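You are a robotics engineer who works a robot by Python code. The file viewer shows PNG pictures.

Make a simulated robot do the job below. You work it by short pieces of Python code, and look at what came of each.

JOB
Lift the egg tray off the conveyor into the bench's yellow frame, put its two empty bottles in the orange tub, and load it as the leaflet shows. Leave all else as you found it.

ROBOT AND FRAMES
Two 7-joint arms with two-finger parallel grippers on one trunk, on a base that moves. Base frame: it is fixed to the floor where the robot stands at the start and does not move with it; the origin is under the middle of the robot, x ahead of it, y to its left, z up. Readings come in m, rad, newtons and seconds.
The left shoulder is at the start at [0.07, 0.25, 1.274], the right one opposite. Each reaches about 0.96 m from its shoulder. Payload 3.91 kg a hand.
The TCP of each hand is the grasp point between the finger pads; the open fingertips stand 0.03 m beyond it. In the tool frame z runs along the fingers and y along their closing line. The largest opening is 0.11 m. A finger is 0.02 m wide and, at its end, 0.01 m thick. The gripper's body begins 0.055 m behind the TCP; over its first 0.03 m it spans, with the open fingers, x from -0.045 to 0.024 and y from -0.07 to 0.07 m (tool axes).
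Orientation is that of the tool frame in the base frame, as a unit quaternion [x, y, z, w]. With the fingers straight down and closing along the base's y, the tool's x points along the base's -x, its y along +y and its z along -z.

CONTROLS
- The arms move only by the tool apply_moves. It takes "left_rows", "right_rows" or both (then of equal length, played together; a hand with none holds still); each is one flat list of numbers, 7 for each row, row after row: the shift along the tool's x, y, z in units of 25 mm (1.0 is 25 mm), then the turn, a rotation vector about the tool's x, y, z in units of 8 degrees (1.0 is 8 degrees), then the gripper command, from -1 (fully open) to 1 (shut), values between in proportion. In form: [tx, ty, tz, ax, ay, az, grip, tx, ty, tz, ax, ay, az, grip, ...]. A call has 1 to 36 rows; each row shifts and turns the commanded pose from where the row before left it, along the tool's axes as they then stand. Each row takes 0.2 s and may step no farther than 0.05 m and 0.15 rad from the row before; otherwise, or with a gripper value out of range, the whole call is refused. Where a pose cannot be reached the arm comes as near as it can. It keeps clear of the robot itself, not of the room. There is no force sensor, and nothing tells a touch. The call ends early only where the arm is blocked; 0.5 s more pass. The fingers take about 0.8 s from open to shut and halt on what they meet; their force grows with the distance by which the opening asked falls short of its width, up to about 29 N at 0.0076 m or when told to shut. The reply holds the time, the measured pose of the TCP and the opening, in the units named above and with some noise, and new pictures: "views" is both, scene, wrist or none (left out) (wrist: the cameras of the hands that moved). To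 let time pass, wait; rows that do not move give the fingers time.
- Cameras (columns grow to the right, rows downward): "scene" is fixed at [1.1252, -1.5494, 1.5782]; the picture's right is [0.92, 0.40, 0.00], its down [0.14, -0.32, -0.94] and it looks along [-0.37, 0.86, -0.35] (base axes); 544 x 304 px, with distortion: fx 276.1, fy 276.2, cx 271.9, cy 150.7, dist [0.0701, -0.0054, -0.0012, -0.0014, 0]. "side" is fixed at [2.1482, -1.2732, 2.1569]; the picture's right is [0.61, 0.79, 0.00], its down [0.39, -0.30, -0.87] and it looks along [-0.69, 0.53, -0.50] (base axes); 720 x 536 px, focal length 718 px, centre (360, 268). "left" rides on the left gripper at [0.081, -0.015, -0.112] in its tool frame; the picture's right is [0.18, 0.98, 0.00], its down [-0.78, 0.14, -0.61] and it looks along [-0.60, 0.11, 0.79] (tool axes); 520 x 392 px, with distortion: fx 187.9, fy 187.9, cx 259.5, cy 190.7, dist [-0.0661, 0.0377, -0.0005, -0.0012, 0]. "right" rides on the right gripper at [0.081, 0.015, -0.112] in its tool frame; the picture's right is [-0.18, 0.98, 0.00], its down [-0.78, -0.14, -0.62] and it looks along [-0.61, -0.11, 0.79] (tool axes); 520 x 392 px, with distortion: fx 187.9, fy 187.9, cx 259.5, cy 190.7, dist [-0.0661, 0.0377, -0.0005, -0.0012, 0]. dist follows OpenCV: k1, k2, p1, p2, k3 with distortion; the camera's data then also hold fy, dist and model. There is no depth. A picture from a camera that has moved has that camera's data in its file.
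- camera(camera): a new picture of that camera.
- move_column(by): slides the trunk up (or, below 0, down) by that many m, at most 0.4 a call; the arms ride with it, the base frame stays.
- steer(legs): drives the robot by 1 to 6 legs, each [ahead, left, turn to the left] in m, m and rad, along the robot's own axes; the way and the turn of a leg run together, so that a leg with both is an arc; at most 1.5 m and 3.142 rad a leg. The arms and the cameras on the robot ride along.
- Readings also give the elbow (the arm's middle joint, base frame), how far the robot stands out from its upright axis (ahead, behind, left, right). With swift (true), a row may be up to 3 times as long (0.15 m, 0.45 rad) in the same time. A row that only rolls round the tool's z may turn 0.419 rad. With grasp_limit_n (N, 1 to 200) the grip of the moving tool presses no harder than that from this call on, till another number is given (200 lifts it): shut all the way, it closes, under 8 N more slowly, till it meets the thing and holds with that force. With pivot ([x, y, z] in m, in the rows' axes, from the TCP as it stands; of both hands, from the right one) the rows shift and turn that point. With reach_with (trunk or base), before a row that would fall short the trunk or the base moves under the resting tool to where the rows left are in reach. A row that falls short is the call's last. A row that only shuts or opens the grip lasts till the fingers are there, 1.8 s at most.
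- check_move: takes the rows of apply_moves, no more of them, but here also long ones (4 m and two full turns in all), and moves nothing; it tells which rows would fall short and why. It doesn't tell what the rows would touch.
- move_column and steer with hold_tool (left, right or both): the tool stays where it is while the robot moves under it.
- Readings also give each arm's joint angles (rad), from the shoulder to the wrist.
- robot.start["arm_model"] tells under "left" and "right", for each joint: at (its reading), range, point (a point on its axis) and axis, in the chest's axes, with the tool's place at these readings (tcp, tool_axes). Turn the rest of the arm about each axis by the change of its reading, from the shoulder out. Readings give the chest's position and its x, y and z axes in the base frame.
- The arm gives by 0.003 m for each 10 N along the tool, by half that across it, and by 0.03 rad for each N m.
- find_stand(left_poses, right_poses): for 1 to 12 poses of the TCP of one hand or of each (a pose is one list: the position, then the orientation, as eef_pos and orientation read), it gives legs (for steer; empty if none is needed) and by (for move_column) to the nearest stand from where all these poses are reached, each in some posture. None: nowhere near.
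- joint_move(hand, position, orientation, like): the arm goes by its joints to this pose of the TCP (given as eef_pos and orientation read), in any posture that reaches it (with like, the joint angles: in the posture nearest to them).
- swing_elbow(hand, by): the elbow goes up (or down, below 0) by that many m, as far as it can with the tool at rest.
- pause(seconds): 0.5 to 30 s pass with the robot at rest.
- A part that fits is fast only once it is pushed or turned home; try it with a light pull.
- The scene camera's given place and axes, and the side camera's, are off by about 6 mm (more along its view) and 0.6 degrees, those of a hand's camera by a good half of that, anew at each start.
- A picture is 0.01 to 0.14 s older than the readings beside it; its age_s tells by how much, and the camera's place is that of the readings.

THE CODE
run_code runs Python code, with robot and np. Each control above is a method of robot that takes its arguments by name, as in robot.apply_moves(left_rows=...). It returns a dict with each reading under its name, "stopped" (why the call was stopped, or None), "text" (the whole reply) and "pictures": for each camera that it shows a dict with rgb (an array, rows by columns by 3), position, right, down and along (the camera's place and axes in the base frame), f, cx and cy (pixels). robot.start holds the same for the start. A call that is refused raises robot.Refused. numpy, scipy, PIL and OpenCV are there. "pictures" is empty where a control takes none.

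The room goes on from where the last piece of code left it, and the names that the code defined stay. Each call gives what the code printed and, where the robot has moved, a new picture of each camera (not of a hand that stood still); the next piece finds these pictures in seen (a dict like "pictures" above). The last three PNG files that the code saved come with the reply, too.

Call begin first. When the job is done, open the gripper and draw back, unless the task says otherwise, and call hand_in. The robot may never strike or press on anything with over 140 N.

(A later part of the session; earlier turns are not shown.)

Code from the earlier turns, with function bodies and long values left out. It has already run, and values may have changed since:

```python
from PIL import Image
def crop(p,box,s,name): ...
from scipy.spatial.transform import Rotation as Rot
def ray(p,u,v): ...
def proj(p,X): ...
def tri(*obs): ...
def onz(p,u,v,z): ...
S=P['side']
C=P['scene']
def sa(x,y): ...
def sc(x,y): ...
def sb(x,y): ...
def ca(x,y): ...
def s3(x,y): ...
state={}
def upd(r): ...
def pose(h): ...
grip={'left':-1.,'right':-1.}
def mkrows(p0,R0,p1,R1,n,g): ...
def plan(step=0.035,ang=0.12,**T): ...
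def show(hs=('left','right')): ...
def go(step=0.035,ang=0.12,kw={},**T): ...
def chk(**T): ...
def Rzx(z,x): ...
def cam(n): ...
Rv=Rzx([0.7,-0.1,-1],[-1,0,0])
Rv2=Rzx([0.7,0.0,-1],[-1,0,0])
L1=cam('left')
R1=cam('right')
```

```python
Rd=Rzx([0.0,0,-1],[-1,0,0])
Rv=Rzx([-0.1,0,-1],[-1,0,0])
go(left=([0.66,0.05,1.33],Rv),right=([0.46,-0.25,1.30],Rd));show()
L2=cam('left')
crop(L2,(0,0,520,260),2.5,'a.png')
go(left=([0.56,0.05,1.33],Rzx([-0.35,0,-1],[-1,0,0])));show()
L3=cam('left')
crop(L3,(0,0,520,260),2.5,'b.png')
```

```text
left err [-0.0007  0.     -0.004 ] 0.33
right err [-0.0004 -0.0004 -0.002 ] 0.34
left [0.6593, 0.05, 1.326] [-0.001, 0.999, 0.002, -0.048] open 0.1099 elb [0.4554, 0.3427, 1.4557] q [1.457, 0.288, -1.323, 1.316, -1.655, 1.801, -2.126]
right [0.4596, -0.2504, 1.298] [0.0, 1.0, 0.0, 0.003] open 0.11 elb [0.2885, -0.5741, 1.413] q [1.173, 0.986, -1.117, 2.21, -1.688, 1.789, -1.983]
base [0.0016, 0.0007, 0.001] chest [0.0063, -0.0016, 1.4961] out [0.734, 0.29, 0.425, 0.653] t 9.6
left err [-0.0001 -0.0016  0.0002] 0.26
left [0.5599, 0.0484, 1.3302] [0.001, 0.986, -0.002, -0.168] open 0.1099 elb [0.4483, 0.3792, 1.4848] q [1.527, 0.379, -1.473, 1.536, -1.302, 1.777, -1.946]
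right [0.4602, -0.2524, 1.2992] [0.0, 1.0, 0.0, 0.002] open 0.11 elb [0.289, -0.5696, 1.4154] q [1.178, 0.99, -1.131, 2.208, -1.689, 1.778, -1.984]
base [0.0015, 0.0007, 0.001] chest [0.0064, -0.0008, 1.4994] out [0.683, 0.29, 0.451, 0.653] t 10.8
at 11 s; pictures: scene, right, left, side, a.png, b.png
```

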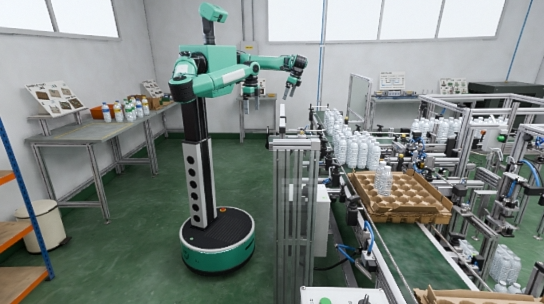

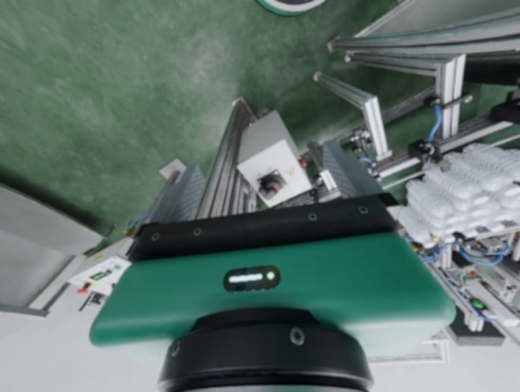

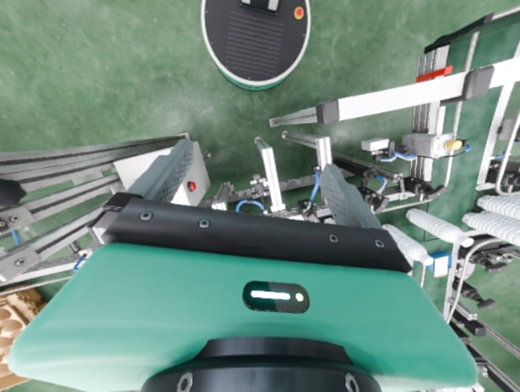

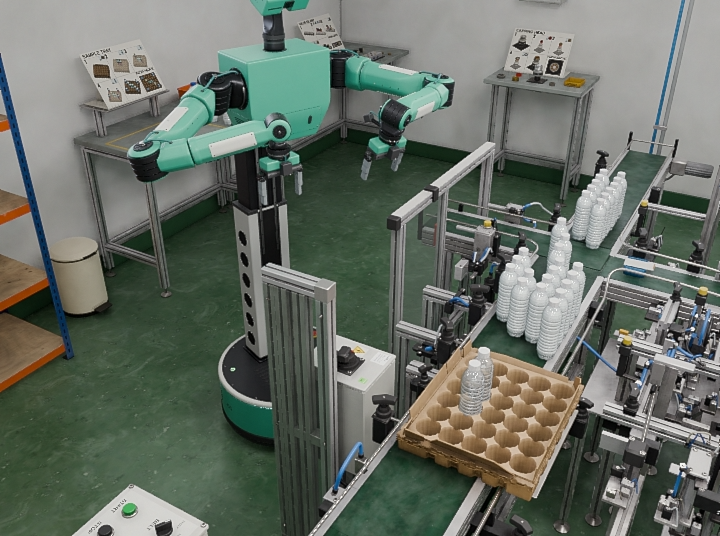

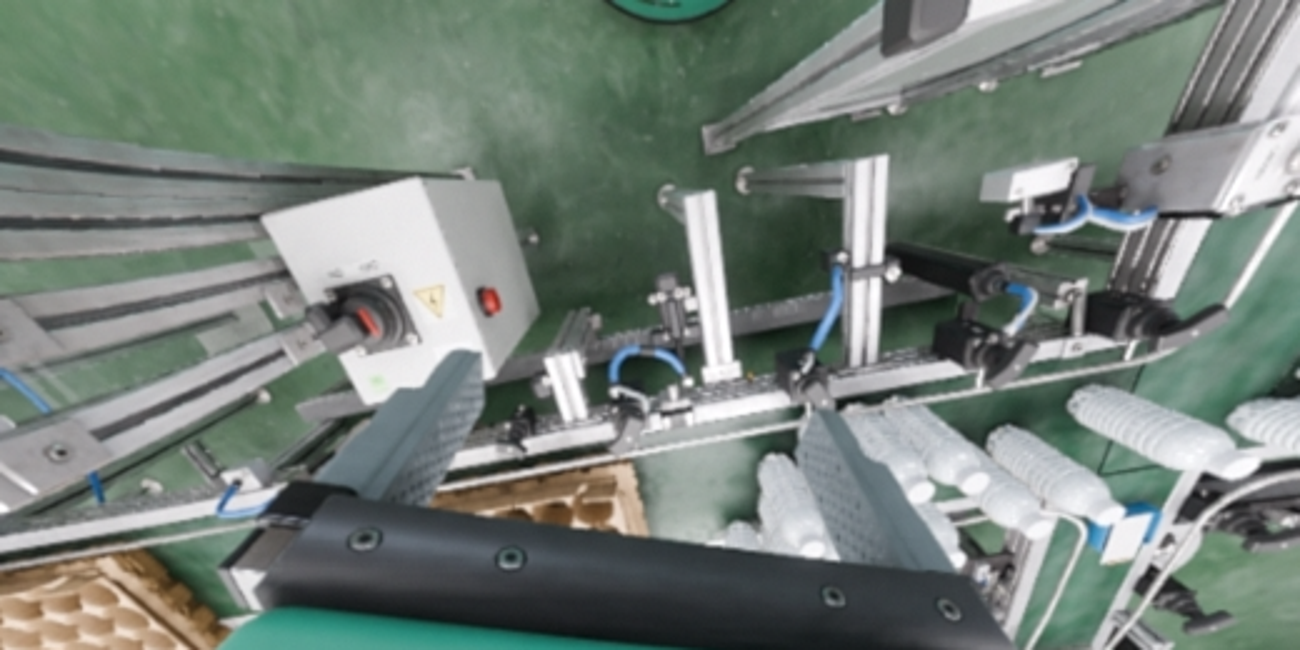

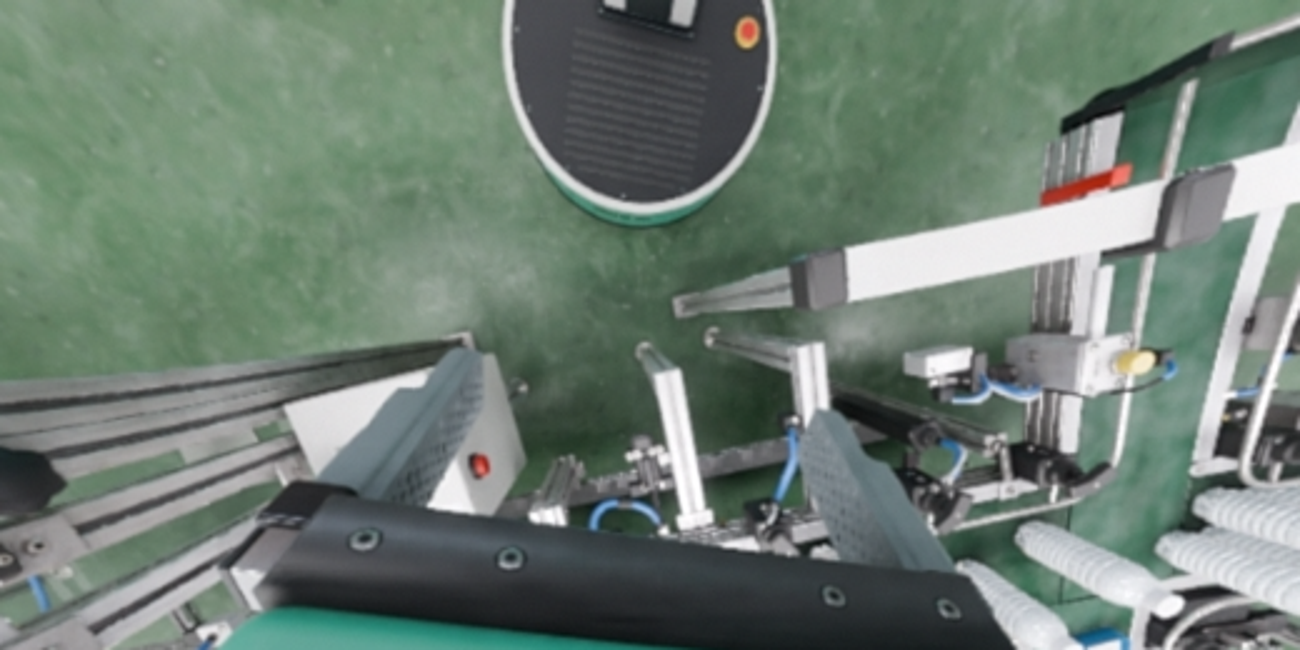

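```python
def q(p,x,y,s=2.5,x0=0,y0=0): return (p,x0+(x+.5)/s-.5,y0+(y+.5)/s-.5)
print('Lguard foot',onz(*q(L2,705,140),0),onz(*q(L3,676,305),0))
print('Lguard top',tri(q(L3,805,285),(seen['side'],397,218)))
print('leg1',onz(*q(L2,668,197),0),onz(*q(L3,643,350),0))
print('leg2',onz(*q(L2,745,180),0),onz(*q(L3,712,337),0))
print('bar1 end',tri(q(L2,700,192),q(L3,668,370),s3(472,310)))
print('bar2 end',tri(q(L2,865,157),q(L3,806,343),s3(555,205)))
print('Rguard foot',onz(*q(L2,465,170),0),onz(*q(L3,468,335),0))
for nm,a in dict(b1=(262,218),b2=(418,178),b3=(365,403)).items(): print(nm,onz(*q(L2,*a),0.853))
print('base front',onz(*q(L3,640,210),0.25), onz(*q(L3,502,40),0.28),onz(*q(L3,777,40),0.28))
print('tray corners',tri(q(L1,733,40),q(L2,632,463)))
th=np.radians(20);U=np.array([np.cos(th),np.sin(th),0]);V=np.array([-np.sin(th),np.cos(th),0]);Z=np.array([0,0,1.])
def uv(X): X=np.array(X);return np.array([X@U,X@V,X[2]]).round(4)
def W(u,v,z): return U*u+V*v+Z*z
for nm,X in dict(cap1=[1.1474,-0.1279,1.0182],cap2=[1.1213,-0.0656,1.0171],nr=[1.4345,-0.2062,0.86],nl=[1.0983,-0.3425,0.8565],fl=[0.9673,0.0524,0.9061],fr=[1.2915,0.1501,0.9072],post=[0.8465,-0.3633,1.1967],postL=[0.6532,-0.4479,1.1938],box=[0.9042,-0.3011,0.85],box2=[0.8398,-0.1316,0.8565],bf=[-1.1555,0.0074,0.8257],bb=[-1.754,-0.2215,0.82],fc=[-1.7595,0.3709,0.8277],leaf=[-1.7383,-0.109,1.2617],leaf2=[-1.7586,0.3413,0.9975],blue=[-1.6302,0.45,1.0435]).items(): print(nm,uv(X))
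```

```text
Lguard foot [0.466  0.1862 0.    ] [0.4563 0.1867 0.    ]
Lguard top (array([0.4745, 0.1719, 1.0889]), [0.0035, 0.0035])
leg1 [0.6082 0.1181 0.    ] [0.6009 0.1113 0.    ]
leg2 [0.5319 0.3116 0.    ] [0.5281 0.3117 0.    ]
bar1 end (array([0.5814, 0.1105, 0.7425]), [0.0054, 0.0046, 0.0098])
bar2 end (array([0.5094, 0.2966, 0.7821]), [0.0034, 0.0038, 0.0049])
Rguard foot [ 0.6396 -0.4148  0.    ] [ 0.6405 -0.4078  0.    ]
b1 [ 0.6952 -0.3731  0.853 ]
b2 [ 0.626  -0.2007  0.853 ]
b3 [ 0.9065 -0.2924  0.853 ]
base front [0.2748 0.0397 0.25  ] [ 0.0252 -0.2864  0.28  ] [-0.0857  0.2714  0.28  ]
tray corners (array([0.9183, 0.0806, 0.8891]), [0.0013, 0.0013])
cap1 [ 1.0345 -0.5126  1.0182]
cap2 [ 1.0312 -0.4452  1.0171]
nr [ 1.2775 -0.6844  0.86  ]
nl [ 0.9149 -0.6975  0.8565]
fl [ 0.9269 -0.2816  0.9061]
fr [ 1.265  -0.3007  0.9072]
post [ 0.6712 -0.6309  1.1967]
postL [ 0.4606 -0.6443  1.1938]
box [ 0.7467 -0.5922  0.85  ]
box2 [ 0.7441 -0.4109  0.8565]
bf [-1.0833  0.4022  0.8257]
bb [-1.724   0.3918  0.82  ]
fc [-1.5265  0.9503  0.8277]
leaf [-1.6707  0.4921  1.2617]
leaf2 [-1.5358  0.9222  0.9975]
blue [-1.378   0.9804  1.0435]
at 11 s; pictures: none, as the robot has not moved
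```

```python
print('shelf foot',uv(onz(S,69,358,0)),'bin',uv(onz(S,88,313,0)),'bench leg',uv(onz(S,165,294,0)))
print('small table',uv(onz(S,562,208,0)),uv(onz(S,487,190,0)))
print('sideconv end',uv(onz(*q(L3,1065,130),0.8)),uv(onz(*q(L3,1230,40),0.8)))
go(left=([0.45,0.2,1.30],Rd),right=([0.45,-0.2,1.30],Rd));show()
def base(): return np.array(state['robot x, y, heading'])
def leg_to(u,v,hd):
    # hd: heading in room frame, rad; returns straight shift leg
    b=base();d=W(u,v,0)[:2]-b[:2];c,s=np.cos(b[2]),np.sin(b[2])
    return [float(c*d[0]+s*d[1]),float(-s*d[0]+c*d[1]),0.]
def wrap(a): return (a+np.pi)%(2*np.pi)-np.pi
def buv():
    b=base();return np.r_[uv([b[0],b[1],0])[:2],np.degrees(wrap(b[2]-th))].round(4)
def drive(u,v,**kw):
    r=upd(robot.steer(legs=[leg_to(u,v,0)],**kw));print('drive',r['stopped'],buv());return r
def turn(hd,**kw):
    r=upd(robot.steer(legs=[[0,0,float(wrap(np.radians(hd)+th-base()[2]))]],**kw));print('turn',r['stopped'],buv());return r
drive(-0.35,0.2)
```

```text
shelf foot [-1.1729 -0.2803  0.    ] bin [-1.4227  0.041   0.    ] bench leg [-1.2122  0.4066  0.    ]
small table [0.3154 2.7408 0.    ] [-0.2617  2.7501  0.    ]
sideconv end [0.3786 0.4524 0.8   ] [0.3364 0.6137 0.8   ]
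left err [-0.0019 -0.0018  0.0008] 0.28
right err [-0.0009  0.      0.0006] 0.2
left [0.4481, 0.1982, 1.3008] [-0.001, 1.0, -0.001, 0.002] open 0.1099 elb [0.3316, 0.5545, 1.4763] q [1.482, 0.906, -1.489, 2.231, -1.613, 1.611, -1.819]
right [0.4491, -0.2, 1.3006] [-0.001, 1.0, 0.001, -0.001] open 0.11 elb [0.3306, -0.5442, 1.4189] q [1.251, 0.873, -1.22, 2.225, -1.677, 1.773, -1.838]
base [0.0016, 0.0007, 0.001] chest [0.0042, 0.0002, 1.4995] out [0.497, 0.29, 0.623, 0.622] t 13.1
drive None [ -0.3599   0.2057 -20.    ]
at 16 s; pictures: scene, right, left, side
```

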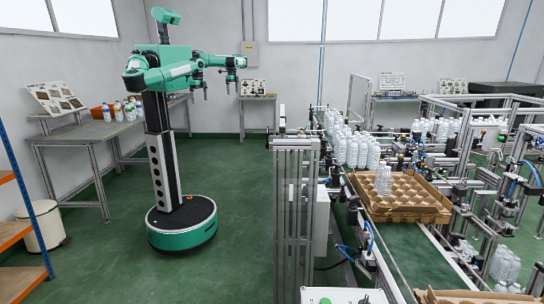

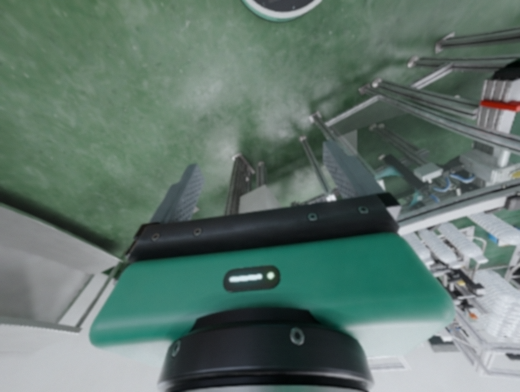

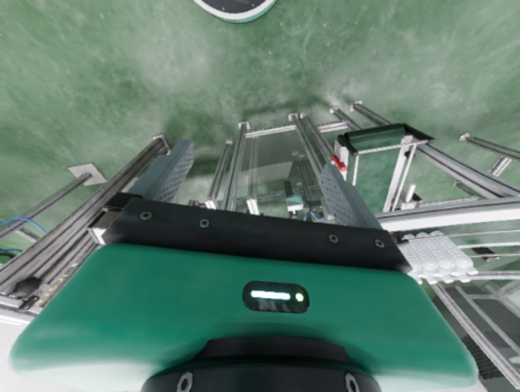

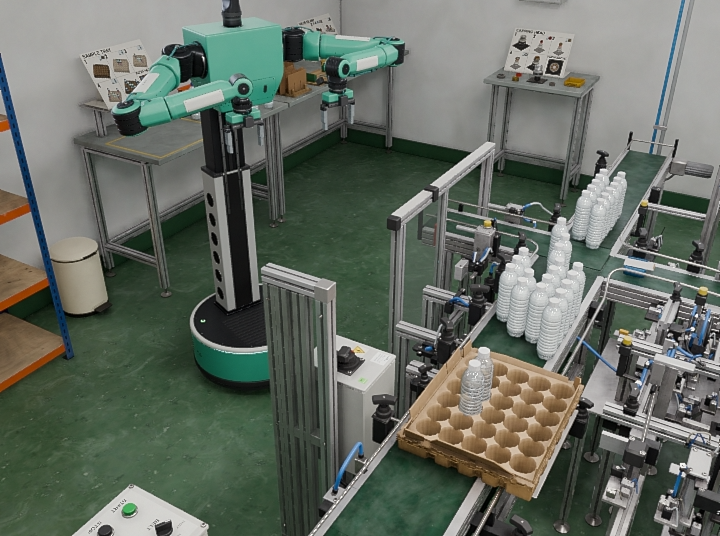

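```python
turn(90);turn(180);drive(-0.62,0.75);show()
```

```text
turn None [-0.3593  0.2066 92.357 ]
turn None [  -0.3593    0.2056 -178.5947]
drive None [  -0.6214    0.7435 -178.4228]
left [-1.1805, 0.1344, 1.3] [0.982, 0.188, 0.001, 0.0] open 0.1099 elb [-0.9399, -0.1504, 1.4763] q [1.482, 0.902, -1.489, 2.227, -1.609, 1.613, -1.819]
right [-1.3286, 0.505, 1.3011] [0.982, 0.186, 0.0, 0.0] open 0.11 elb [-1.3423, 0.867, 1.4203] q [1.251, 0.873, -1.22, 2.224, -1.677, 1.773, -1.838]
base [-0.8382, 0.4861, -2.765] chest [-0.8422, 0.483, 1.5] out [0.498, 0.29, 0.622, 0.623] t 28.4
at 28 s; pictures: scene, right, left, side
```

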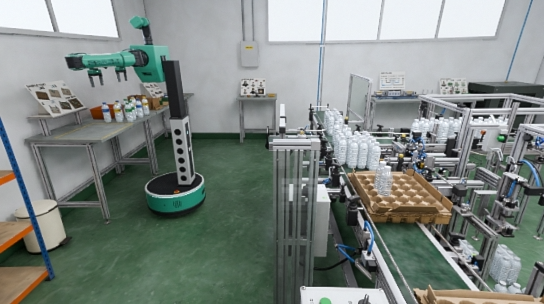

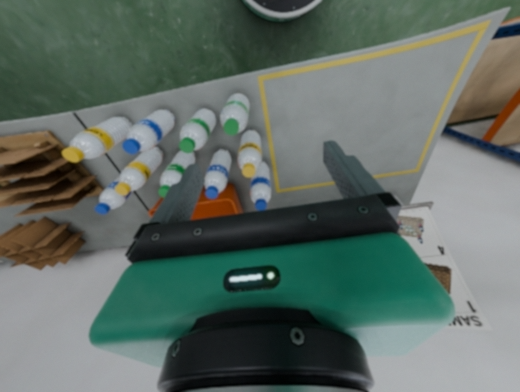

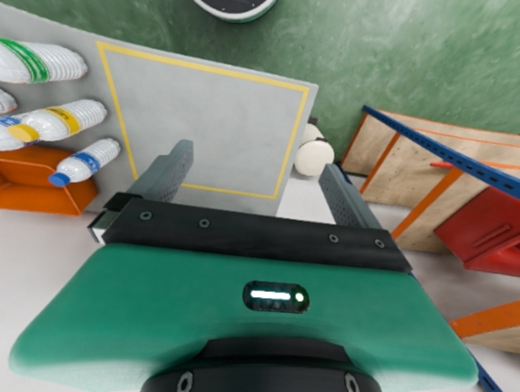

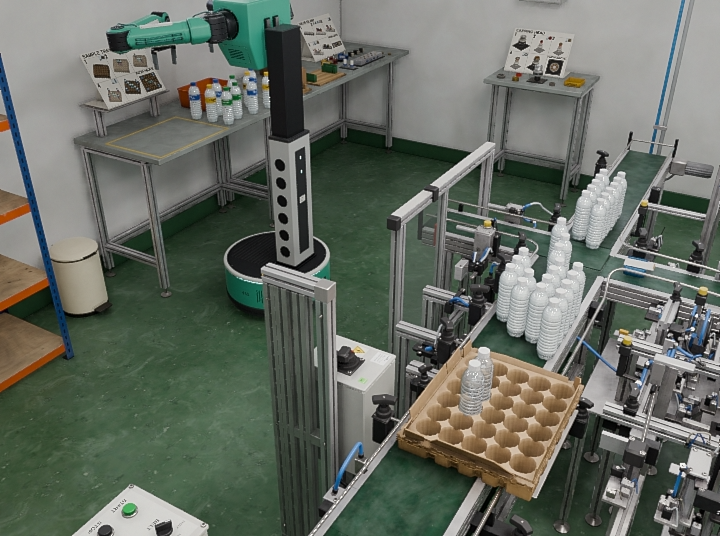

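```python
B0L=seen['left'];B0R=seen['right']
CAMT={}
for h,p in (('left',B0L),('right',B0R)):
    pp,RR=pose(h)
    CAMT[h]=(RR.inv().apply(p['position']-pp),RR.inv().apply(np.array([p['right'],p['down'],p['along']])))
    print(CAMT[h])
def look(h,campos,target,upish,row=105):
    # picture-up direction ~ upish ; target at the centre column, given row
    d=np.array(target,float)-np.array(campos,float);d/=np.linalg.norm(d)
    up=np.array(upish,float);up=up-d*(up@d);up/=np.linalg.norm(up)
    a=np.arctan((190.7-row)/187.9)
    along=d*np.cos(a)-up*np.sin(a);down=-(up*np.cos(a)+d*np.sin(a));right=np.cross(down,along)
    Rw=np.array([right,down,along]).T;Rt=CAMT[h][1].T
    R=Rot.from_matrix(Rw@np.linalg.inv(Rt))
    return np.array(campos)-R.apply(CAMT[h][0]),R
T=look('left',W(-1.27,0.70,1.30),W(-1.60,0.70,1.13),-Z)
print(uv(T[0]),T[1].as_matrix())
go(right=(W(-1.0,1.05,1.30),None))
chk(left=T)
```

```text
(array([ 0.0807, -0.0147, -0.1122]), array([[ 0.1796,  0.9837, -0.0028],
       [-0.7752,  0.1397, -0.616 ],
       [-0.6056,  0.1128,  0.7878]]))
(array([ 0.0806,  0.0141, -0.1129]), array([[-0.1768,  0.9842,  0.0006],
       [-0.7757, -0.139 , -0.6156],
       [-0.6059, -0.1093,  0.7881]]))
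[-1.4086  0.7004  1.2889] [[ 0.6646  0.2243 -0.7127]
 [ 0.0508 -0.9652 -0.2564]
 [-0.7454  0.1342 -0.6529]]
right err [ 0.0012  0.     -0.0002] 0.25
every row is in reach
at 30 s; pictures: scene, right, side
```

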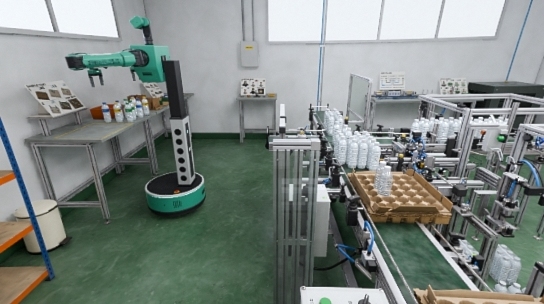

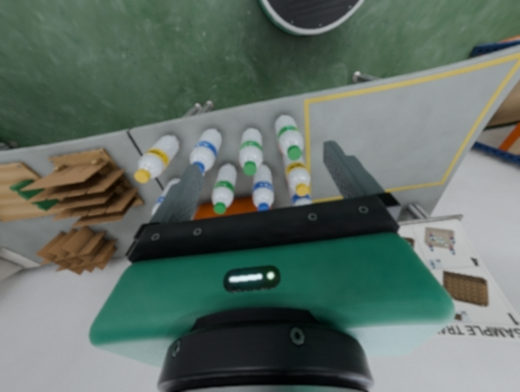

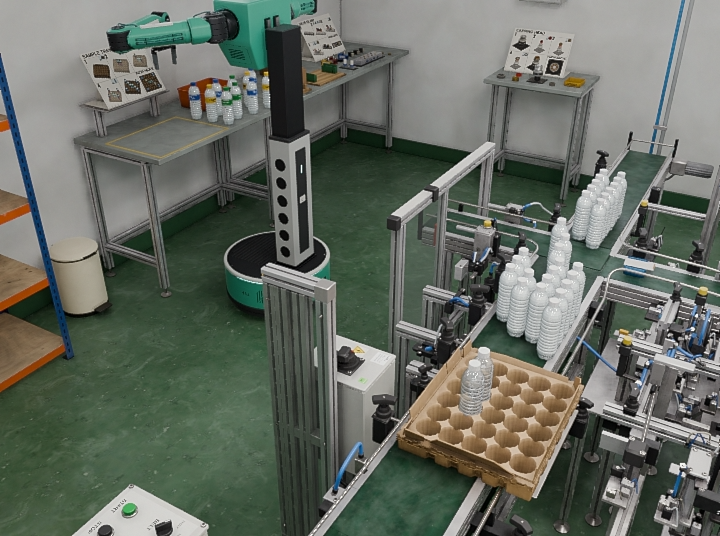

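```python
go(left=T);show(['left'])
LF1=cam('left')
def crop180(p,box,s,name):
    x0,y0,x1,y1=box
    Image.fromarray(p['rgb'][y0:y1,x0:x1][::-1,::-1]).resize((int((x1-x0)*s),int((y1-y0)*s)),Image.LANCZOS).save(name)
crop180(LF1,(100,0,420,220),4,'a.png')
```

```text
left err [ 0.0017 -0.0003  0.0017] 0.12
left [-1.5615, 0.1761, 1.2906] [0.906, 0.075, -0.402, 0.108] open 0.1099 elb [-1.1319, -0.0063, 1.4559] q [1.464, 0.291, -1.625, 1.393, -2.485, 1.133, -2.007]
base [-0.8382, 0.4861, -2.765] chest [-0.8424, 0.4835, 1.4988] out [0.826, 0.29, 0.416, 0.711] t 32.7
at 33 s; pictures: scene, left, side, a.png
```

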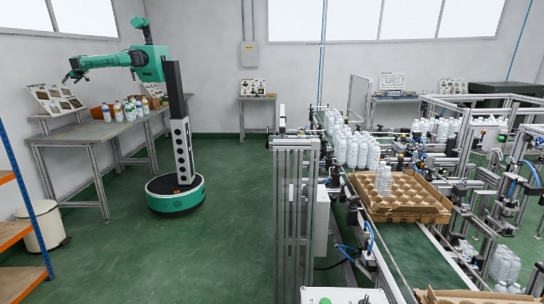

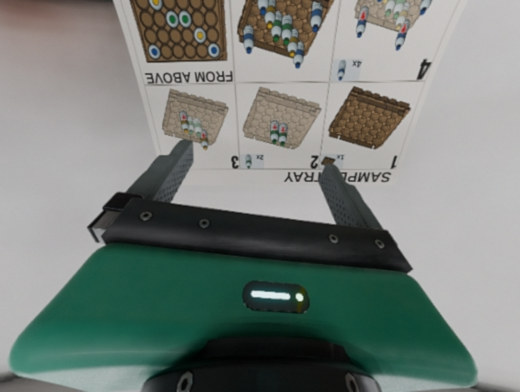

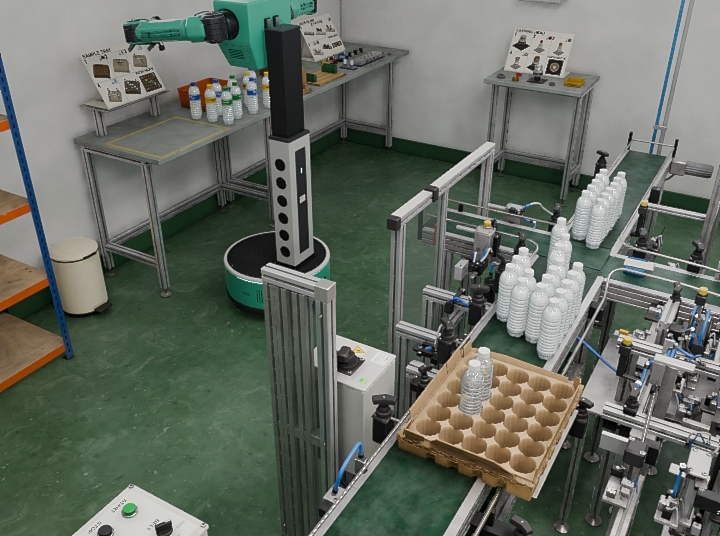

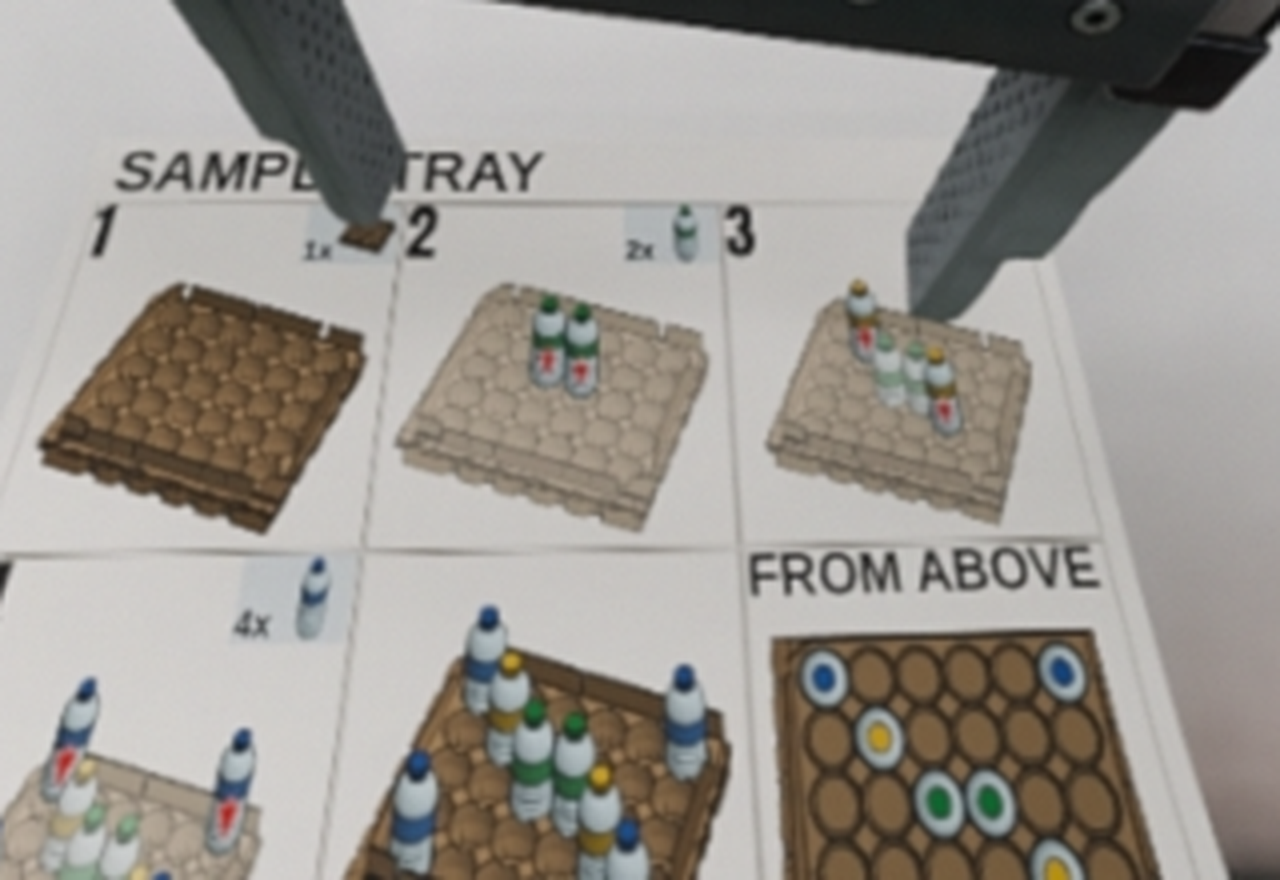

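```python
T=look('left',W(-1.24,0.70,1.28),W(-1.56,0.70,1.07),-Z,row=95)
go(left=T);LF2=cam('left')
crop180(LF2,(100,0,420,220),4,'a.png')
T=look('left',W(-1.29,0.74,1.23),W(-1.52,0.74,1.03),-Z,row=75)
go(left=T);LF3=cam('left')
crop180(LF3,(100,0,440,200),4,'b.png')
```

```text
left err [-0.0007  0.0014 -0.0005] 0.38
left err [-0.0009 -0.0022  0.    ] 0.25
at 35 s; pictures: scene, left, side, a.png, b.png
```

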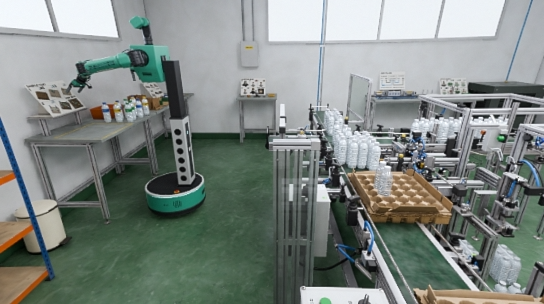

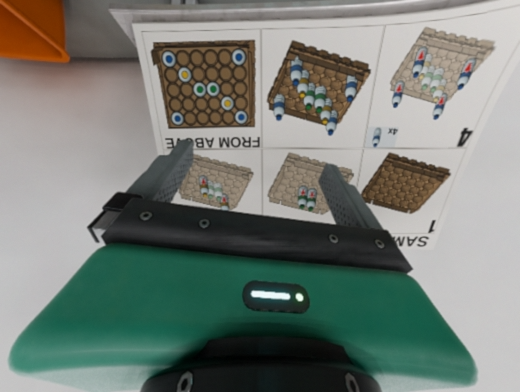

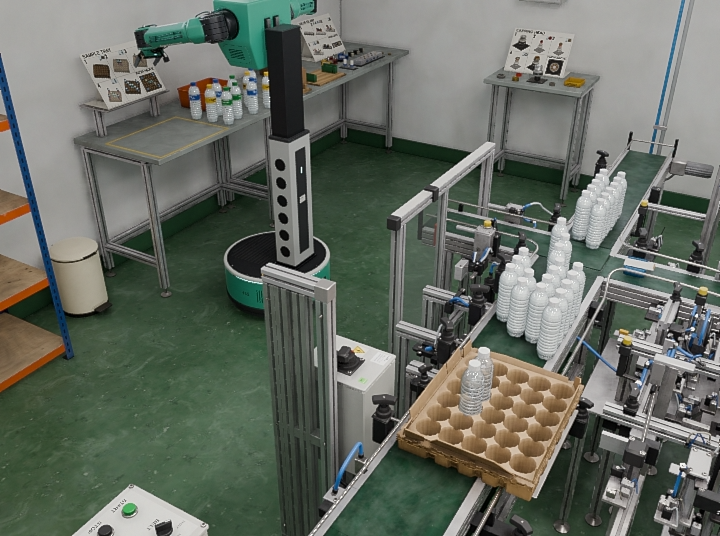

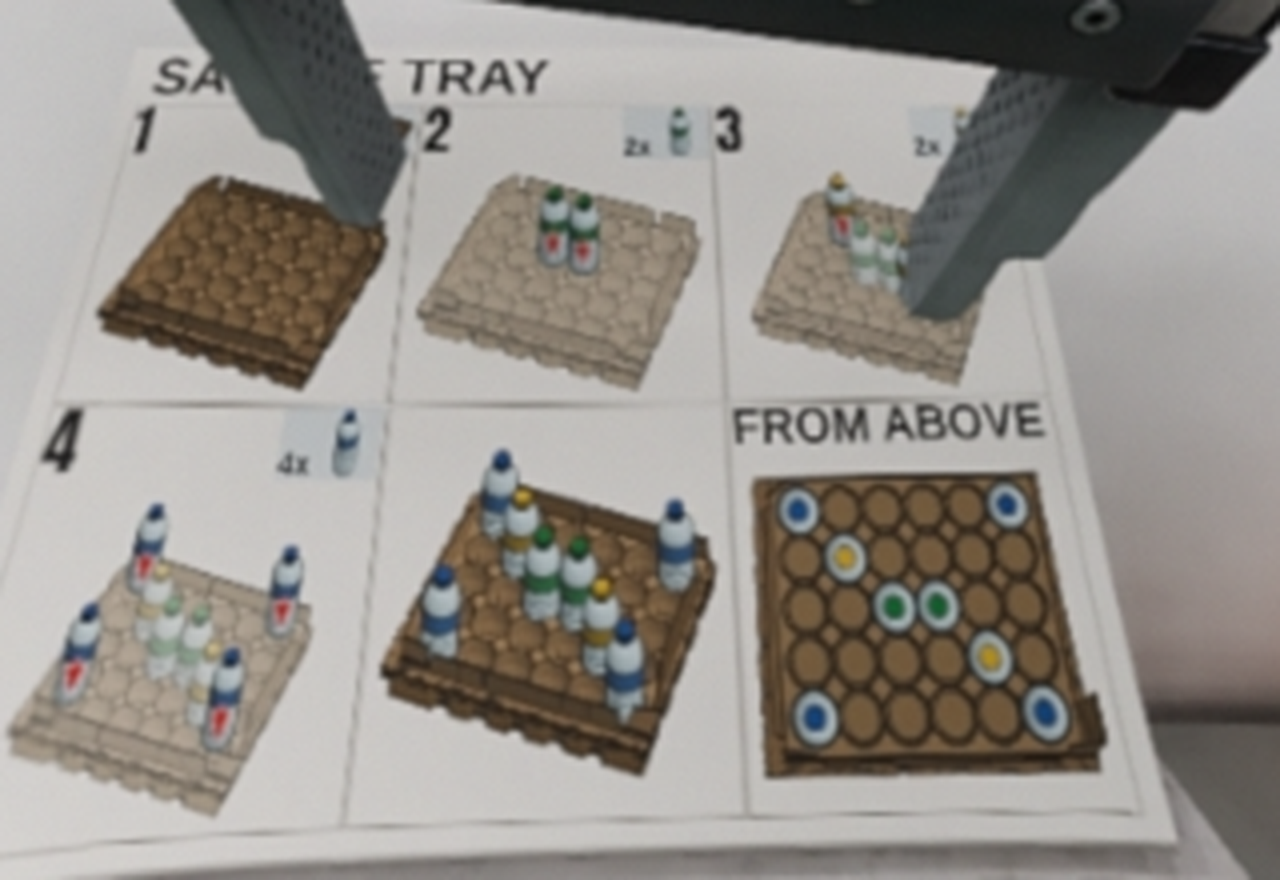

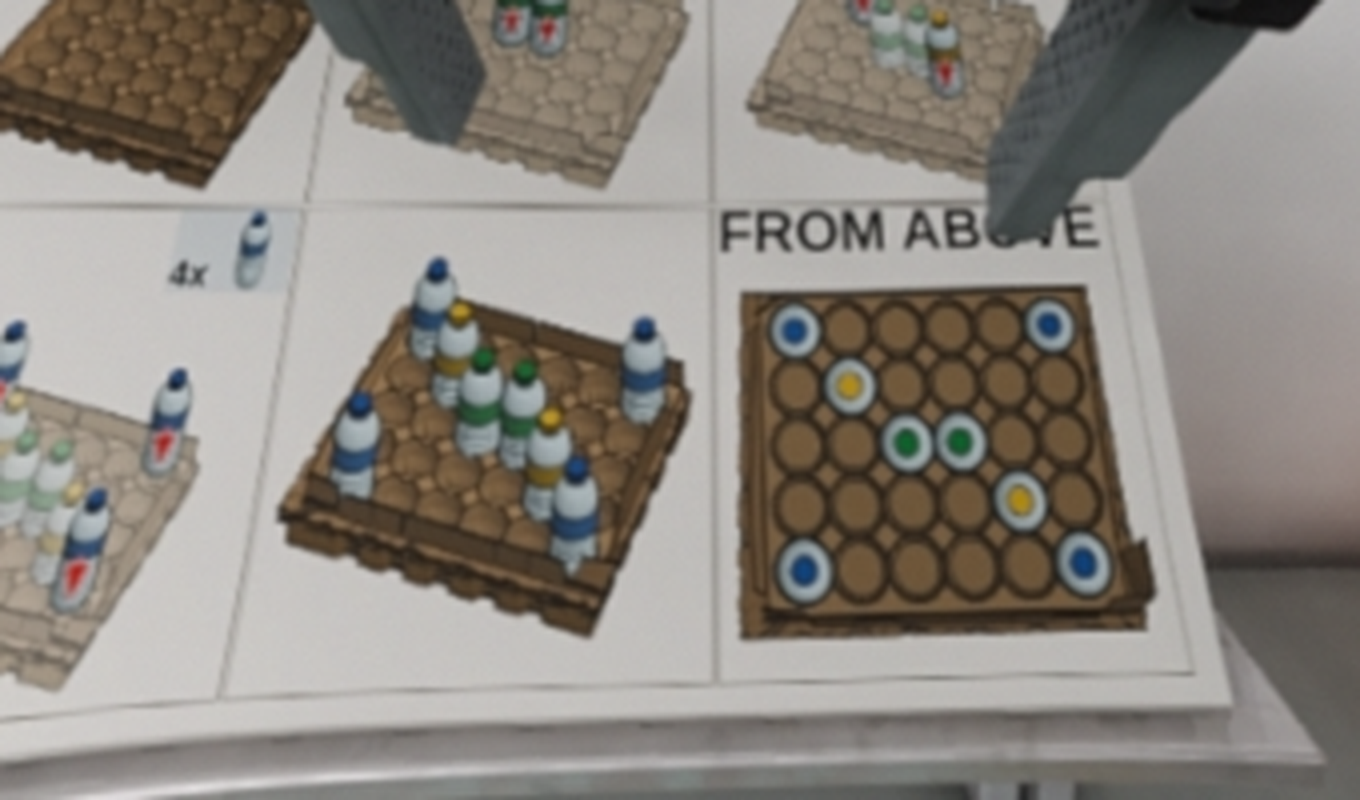

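```python
T=look('left',W(-1.12,0.70,1.38),W(-1.25,0.70,0.82),U,row=95)
go(left=T);BF1=cam('left')
crop180(BF1,(0,0,520,230),2.6,'a.png')
go(right=(W(-0.85,1.20,1.30),None))
T=look('left',W(-1.05,0.92,1.30),W(-1.32,1.12,0.92),U,row=95)
chk(left=T);print(uv(T[0]))
```

```text
left err [-0.0019  0.0002 -0.001 ] 0.14
right err [-0.0647 -0.1347 -0.0001] 0.0
every row is in reach
[-1.167   0.9553  1.2337]
at 38 s; pictures: scene, right, left, side, a.png
```

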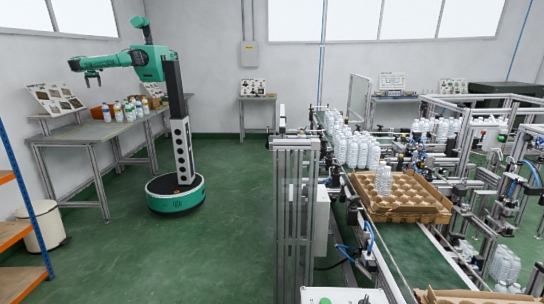

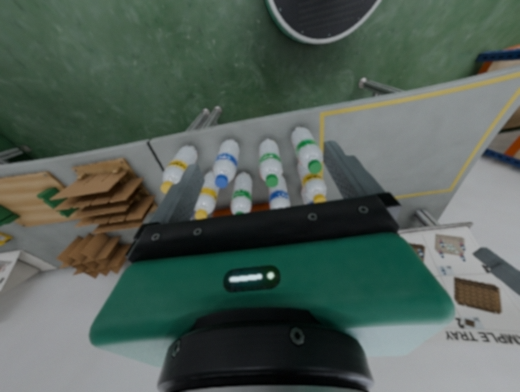

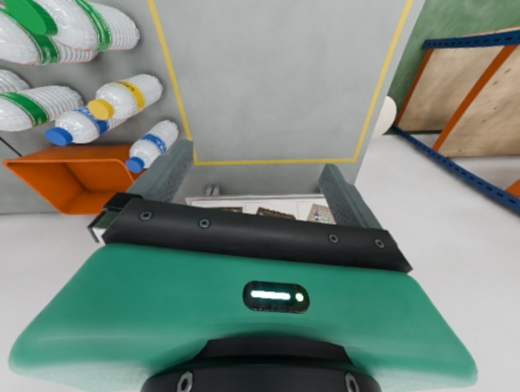

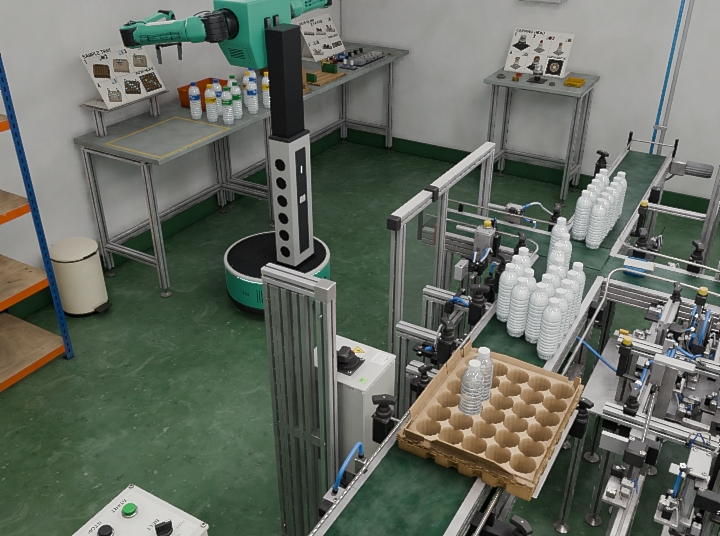

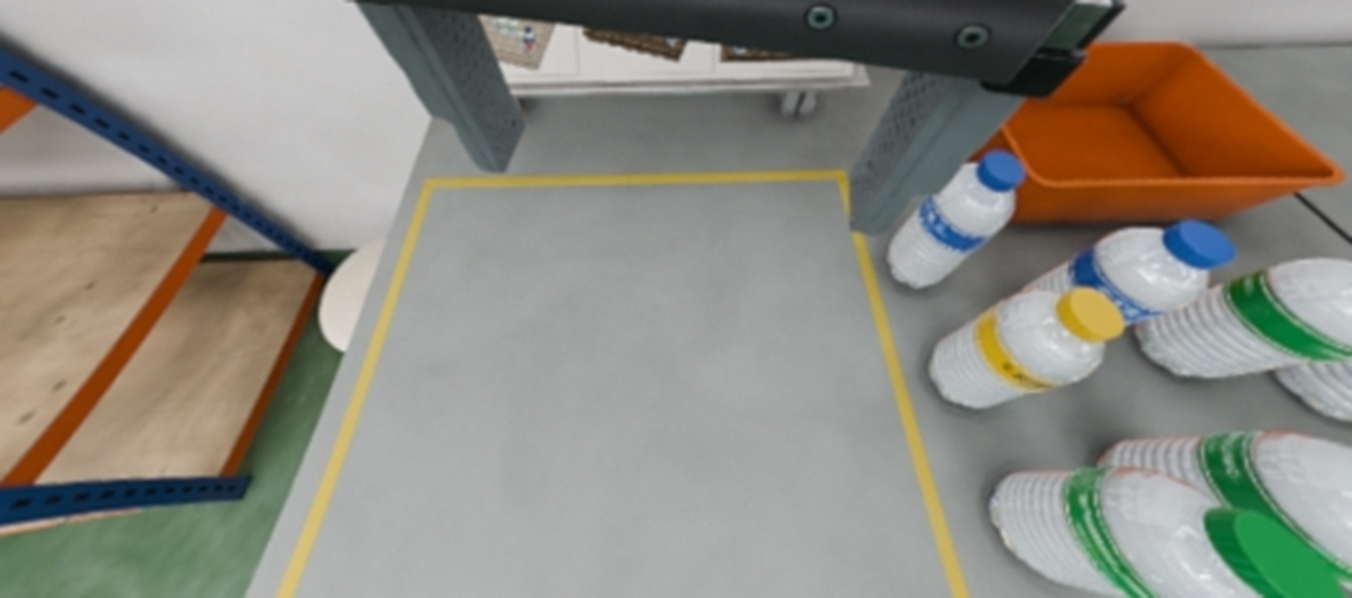

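```python
print(state['text'])
def q180(p,x,y,s,box): return (p,box[2]-1-((x+.5)/s-.5),box[3]-1-((y+.5)/s-.5))
bx=(0,0,520,230)
c=[tri(q180(BF1,429,183,2.6,bx),(B0L,275,197),(B0R,420,171)),tri(q180(BF1,843,175,2.6,bx),(B0R,277,191))]
for X,e in c: print(uv(X),e)
for X,e in [tri((B0L,307,89),(B0R,486,24)),tri((B0L,99,45),(B0R,261,78))]: print(uv(X),e)
```

```text
t: 38.4
left_eef_pos: [-1.3746, 0.246, 1.2698]
left_orientation: [0.996, 0.084, -0.016, 0.003]
left_opening: 0.1099
left_joint angles: [1.429, 0.365, -1.489, 1.641, -1.733, 1.593, -2.084]
left_elbow: [-1.1139, -0.0292, 1.4495]
right_eef_pos: [-1.2739, 0.7022, 1.2999]
right_orientation: [0.982, 0.188, -0.001, 0.0]
right_opening: 0.11
right_joint angles: [1.103, 1.578, -1.143, 2.52, -1.606, 1.543, -2.199]
right_elbow: [-1.1572, 1.0552, 1.4992]
right hand out of reach, approached as far as the arm can: row 3 (row 3: joint 4 at its end (1 is at the shoulder); short by 0.026 m and 0.0 rad)
right joints allow a turn about the tool's z of: [5.061, -0.698]
trunk travel left (down, up): [-0.934, 0.006]
robot x, y, heading: [-0.8382, 0.4861, -2.765]
stands out: [0.633, 0.29, 0.44, 0.725]
chest position: [-0.843, 0.4828, 1.5018]
chest axes: [[-0.93, -0.3677, -0.0036], [0.3677, -0.93, 0.0013], [-0.0038, -0.0001, 1.0]]
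[-1.4372  0.3858  0.8395] [0.0008, 0.0006, 0.0002]
[-1.4487  0.9184  0.8412] [0.0001, 0.0001]
[-1.0463  0.3938  0.8243] [0.0, 0.0]
[-1.0601  0.9231  0.8447] [0.0, 0.0]
at 38 s; pictures: none, as the robot has not moved
```

```python
th=np.radians(21.3);U=np.array([np.cos(th),np.sin(th),0]);V=np.array([-np.sin(th),np.cos(th),0])
def go(step=0.035,ang=0.12,kw={},quiet=False,**T):
    rows,n,tt=plan(step,ang,**T)
    for i in range(0,n,36):
        r=upd(robot.apply_moves(**{k:v[i*7:(i+36)*7] for k,v in rows.items()},**kw))
        bad=[l for l in r['text'].split('\n') if 'reach' in l or 'block' in l or 'short' in l]
        if r['stopped'] or bad: print('STOPPED',r['stopped'],bad);break
    for h in tt:
        p,R=pose(h)
        if not quiet: print(h,'at',uv(p),'err',uv(p-tt[h][2]),round(np.degrees((R.inv()*tt[h][3]).magnitude()),2),'open',state[h+'_opening'])
    return r
def RB(x,y,z):
    b=base();c,s=np.cos(b[2]),np.sin(b[2]);return np.array([b[0]+c*x-s*y,b[1]+s*x+c*y,z])
def RD(x,y,z):
    b=base();c,s=np.cos(b[2]),np.sin(b[2]);return np.array([c*x-s*y,s*x+c*y,z])
def home(z=1.32):
    R=Rzx([0,0,-1],RD(-1,0,0));go(left=(RB(0.46,0.2,z),R),right=(RB(0.46,-0.2,z),R))
home();drive(-0.35,0.2);turn(-90);turn(0);drive(-0.05,-0.33);show()
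```

```text
left at [-1.0589  0.5529  1.3197] err [ 0.0045 -0.0022 -0.0003] 0.36 open 0.1099
right at [-1.0646  0.9555  1.3188] err [ 0.0007  0.0004 -0.0012] 0.31 open 0.11
drive None [ -0.3568   0.2012 179.2458]
turn None [ -0.3622   0.2023 -88.8517]
turn None [-0.3602  0.1999  2.4777]
drive None [-0.0441 -0.3241  3.0507]
left [0.412, 0.0466, 1.3196] [-0.209, 0.978, -0.001, 0.0] open 0.1099 elb [0.1571, 0.3142, 1.4641] q [1.452, 0.888, -1.384, 2.199, -1.578, 1.686, -1.841]
right [0.5789, -0.3186, 1.3195] [-0.211, 0.977, 0.001, -0.002] open 0.11 elb [0.6046, -0.6795, 1.4312] q [1.318, 0.874, -1.229, 2.194, -1.62, 1.782, -1.859]
base [0.0767, -0.318, 0.425] chest [0.0814, -0.3206, 1.4949] out [0.509, 0.29, 0.621, 0.623] t 57.6
at 58 s; pictures: scene, right, left, side
```

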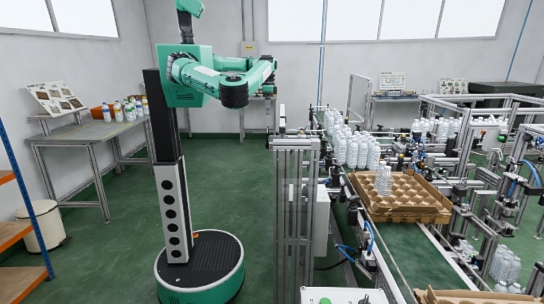

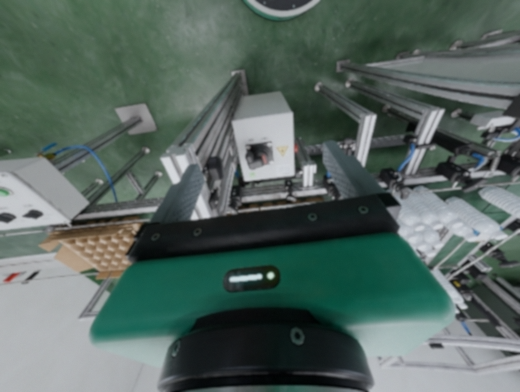

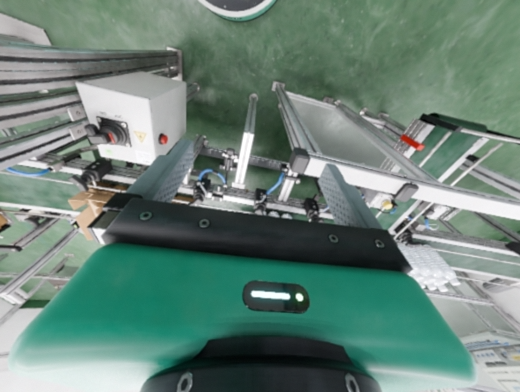

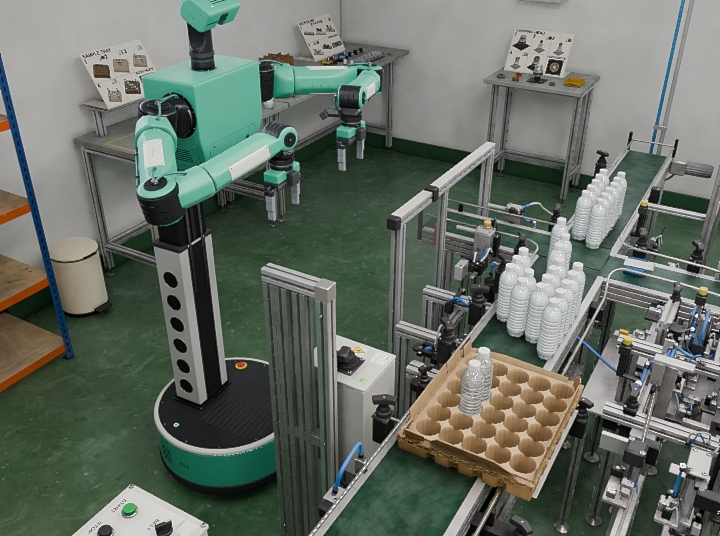

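```python
GL=seen['left'];GR=seen['right']
print('R foot',uv(onz(GL,181,50,0)),uv(onz(GR,245,71,0)),uv(onz(GL,181,80,0)))
print('L foot',uv(onz(GL,274,82,0)),uv(onz(GR,337,62,0)))
print('leg',uv(onz(GL,253,97,0)),uv(onz(GR,319,88,0)))
print('box top',tri((GL,131,95),(GR,293,112)),[uv(onz(GL,*a,0.853)) for a in [(131,95),(77,82),(156,163)]])
print('box bottom',uv(tri((GL,186,83),(GR,281,92))[0]))
print('post',[uv(onz(GR,*a,1.195)) for a in [(163,158),(185,155)]])
print('Lguard',uv(onz(GL,295,152,1.089)))
crop(GL,(0,0,400,240),3.2,'a.png');crop(GR,(100,0,450,240),3.5,'b.png')
```

```text
R foot [ 0.4424 -0.6041  0.    ] [ 0.4498 -0.6028  0.    ] [ 0.6104 -0.6072  0.    ]
L foot [0.4818 0.0059 0.    ] [ 0.4702 -0.0085 -0.    ]
leg [ 0.6066 -0.1123  0.    ] [ 0.6092 -0.1149  0.    ]
box top (array([ 0.609 , -0.218 ,  0.9166]), [0.0007, 0.0007]) [array([ 0.5081, -0.4612,  0.853 ]), array([ 0.509 , -0.5965,  0.853 ]), array([ 0.724 , -0.4127,  0.853 ])]
box bottom [ 0.515  -0.4179  0.4987]
post [array([ 0.4493, -0.6468,  1.195 ]), array([ 0.449 , -0.6137,  1.195 ])]
Lguard [ 0.4693 -0.0198  1.089 ]
at 58 s; pictures: a.png, b.png
```

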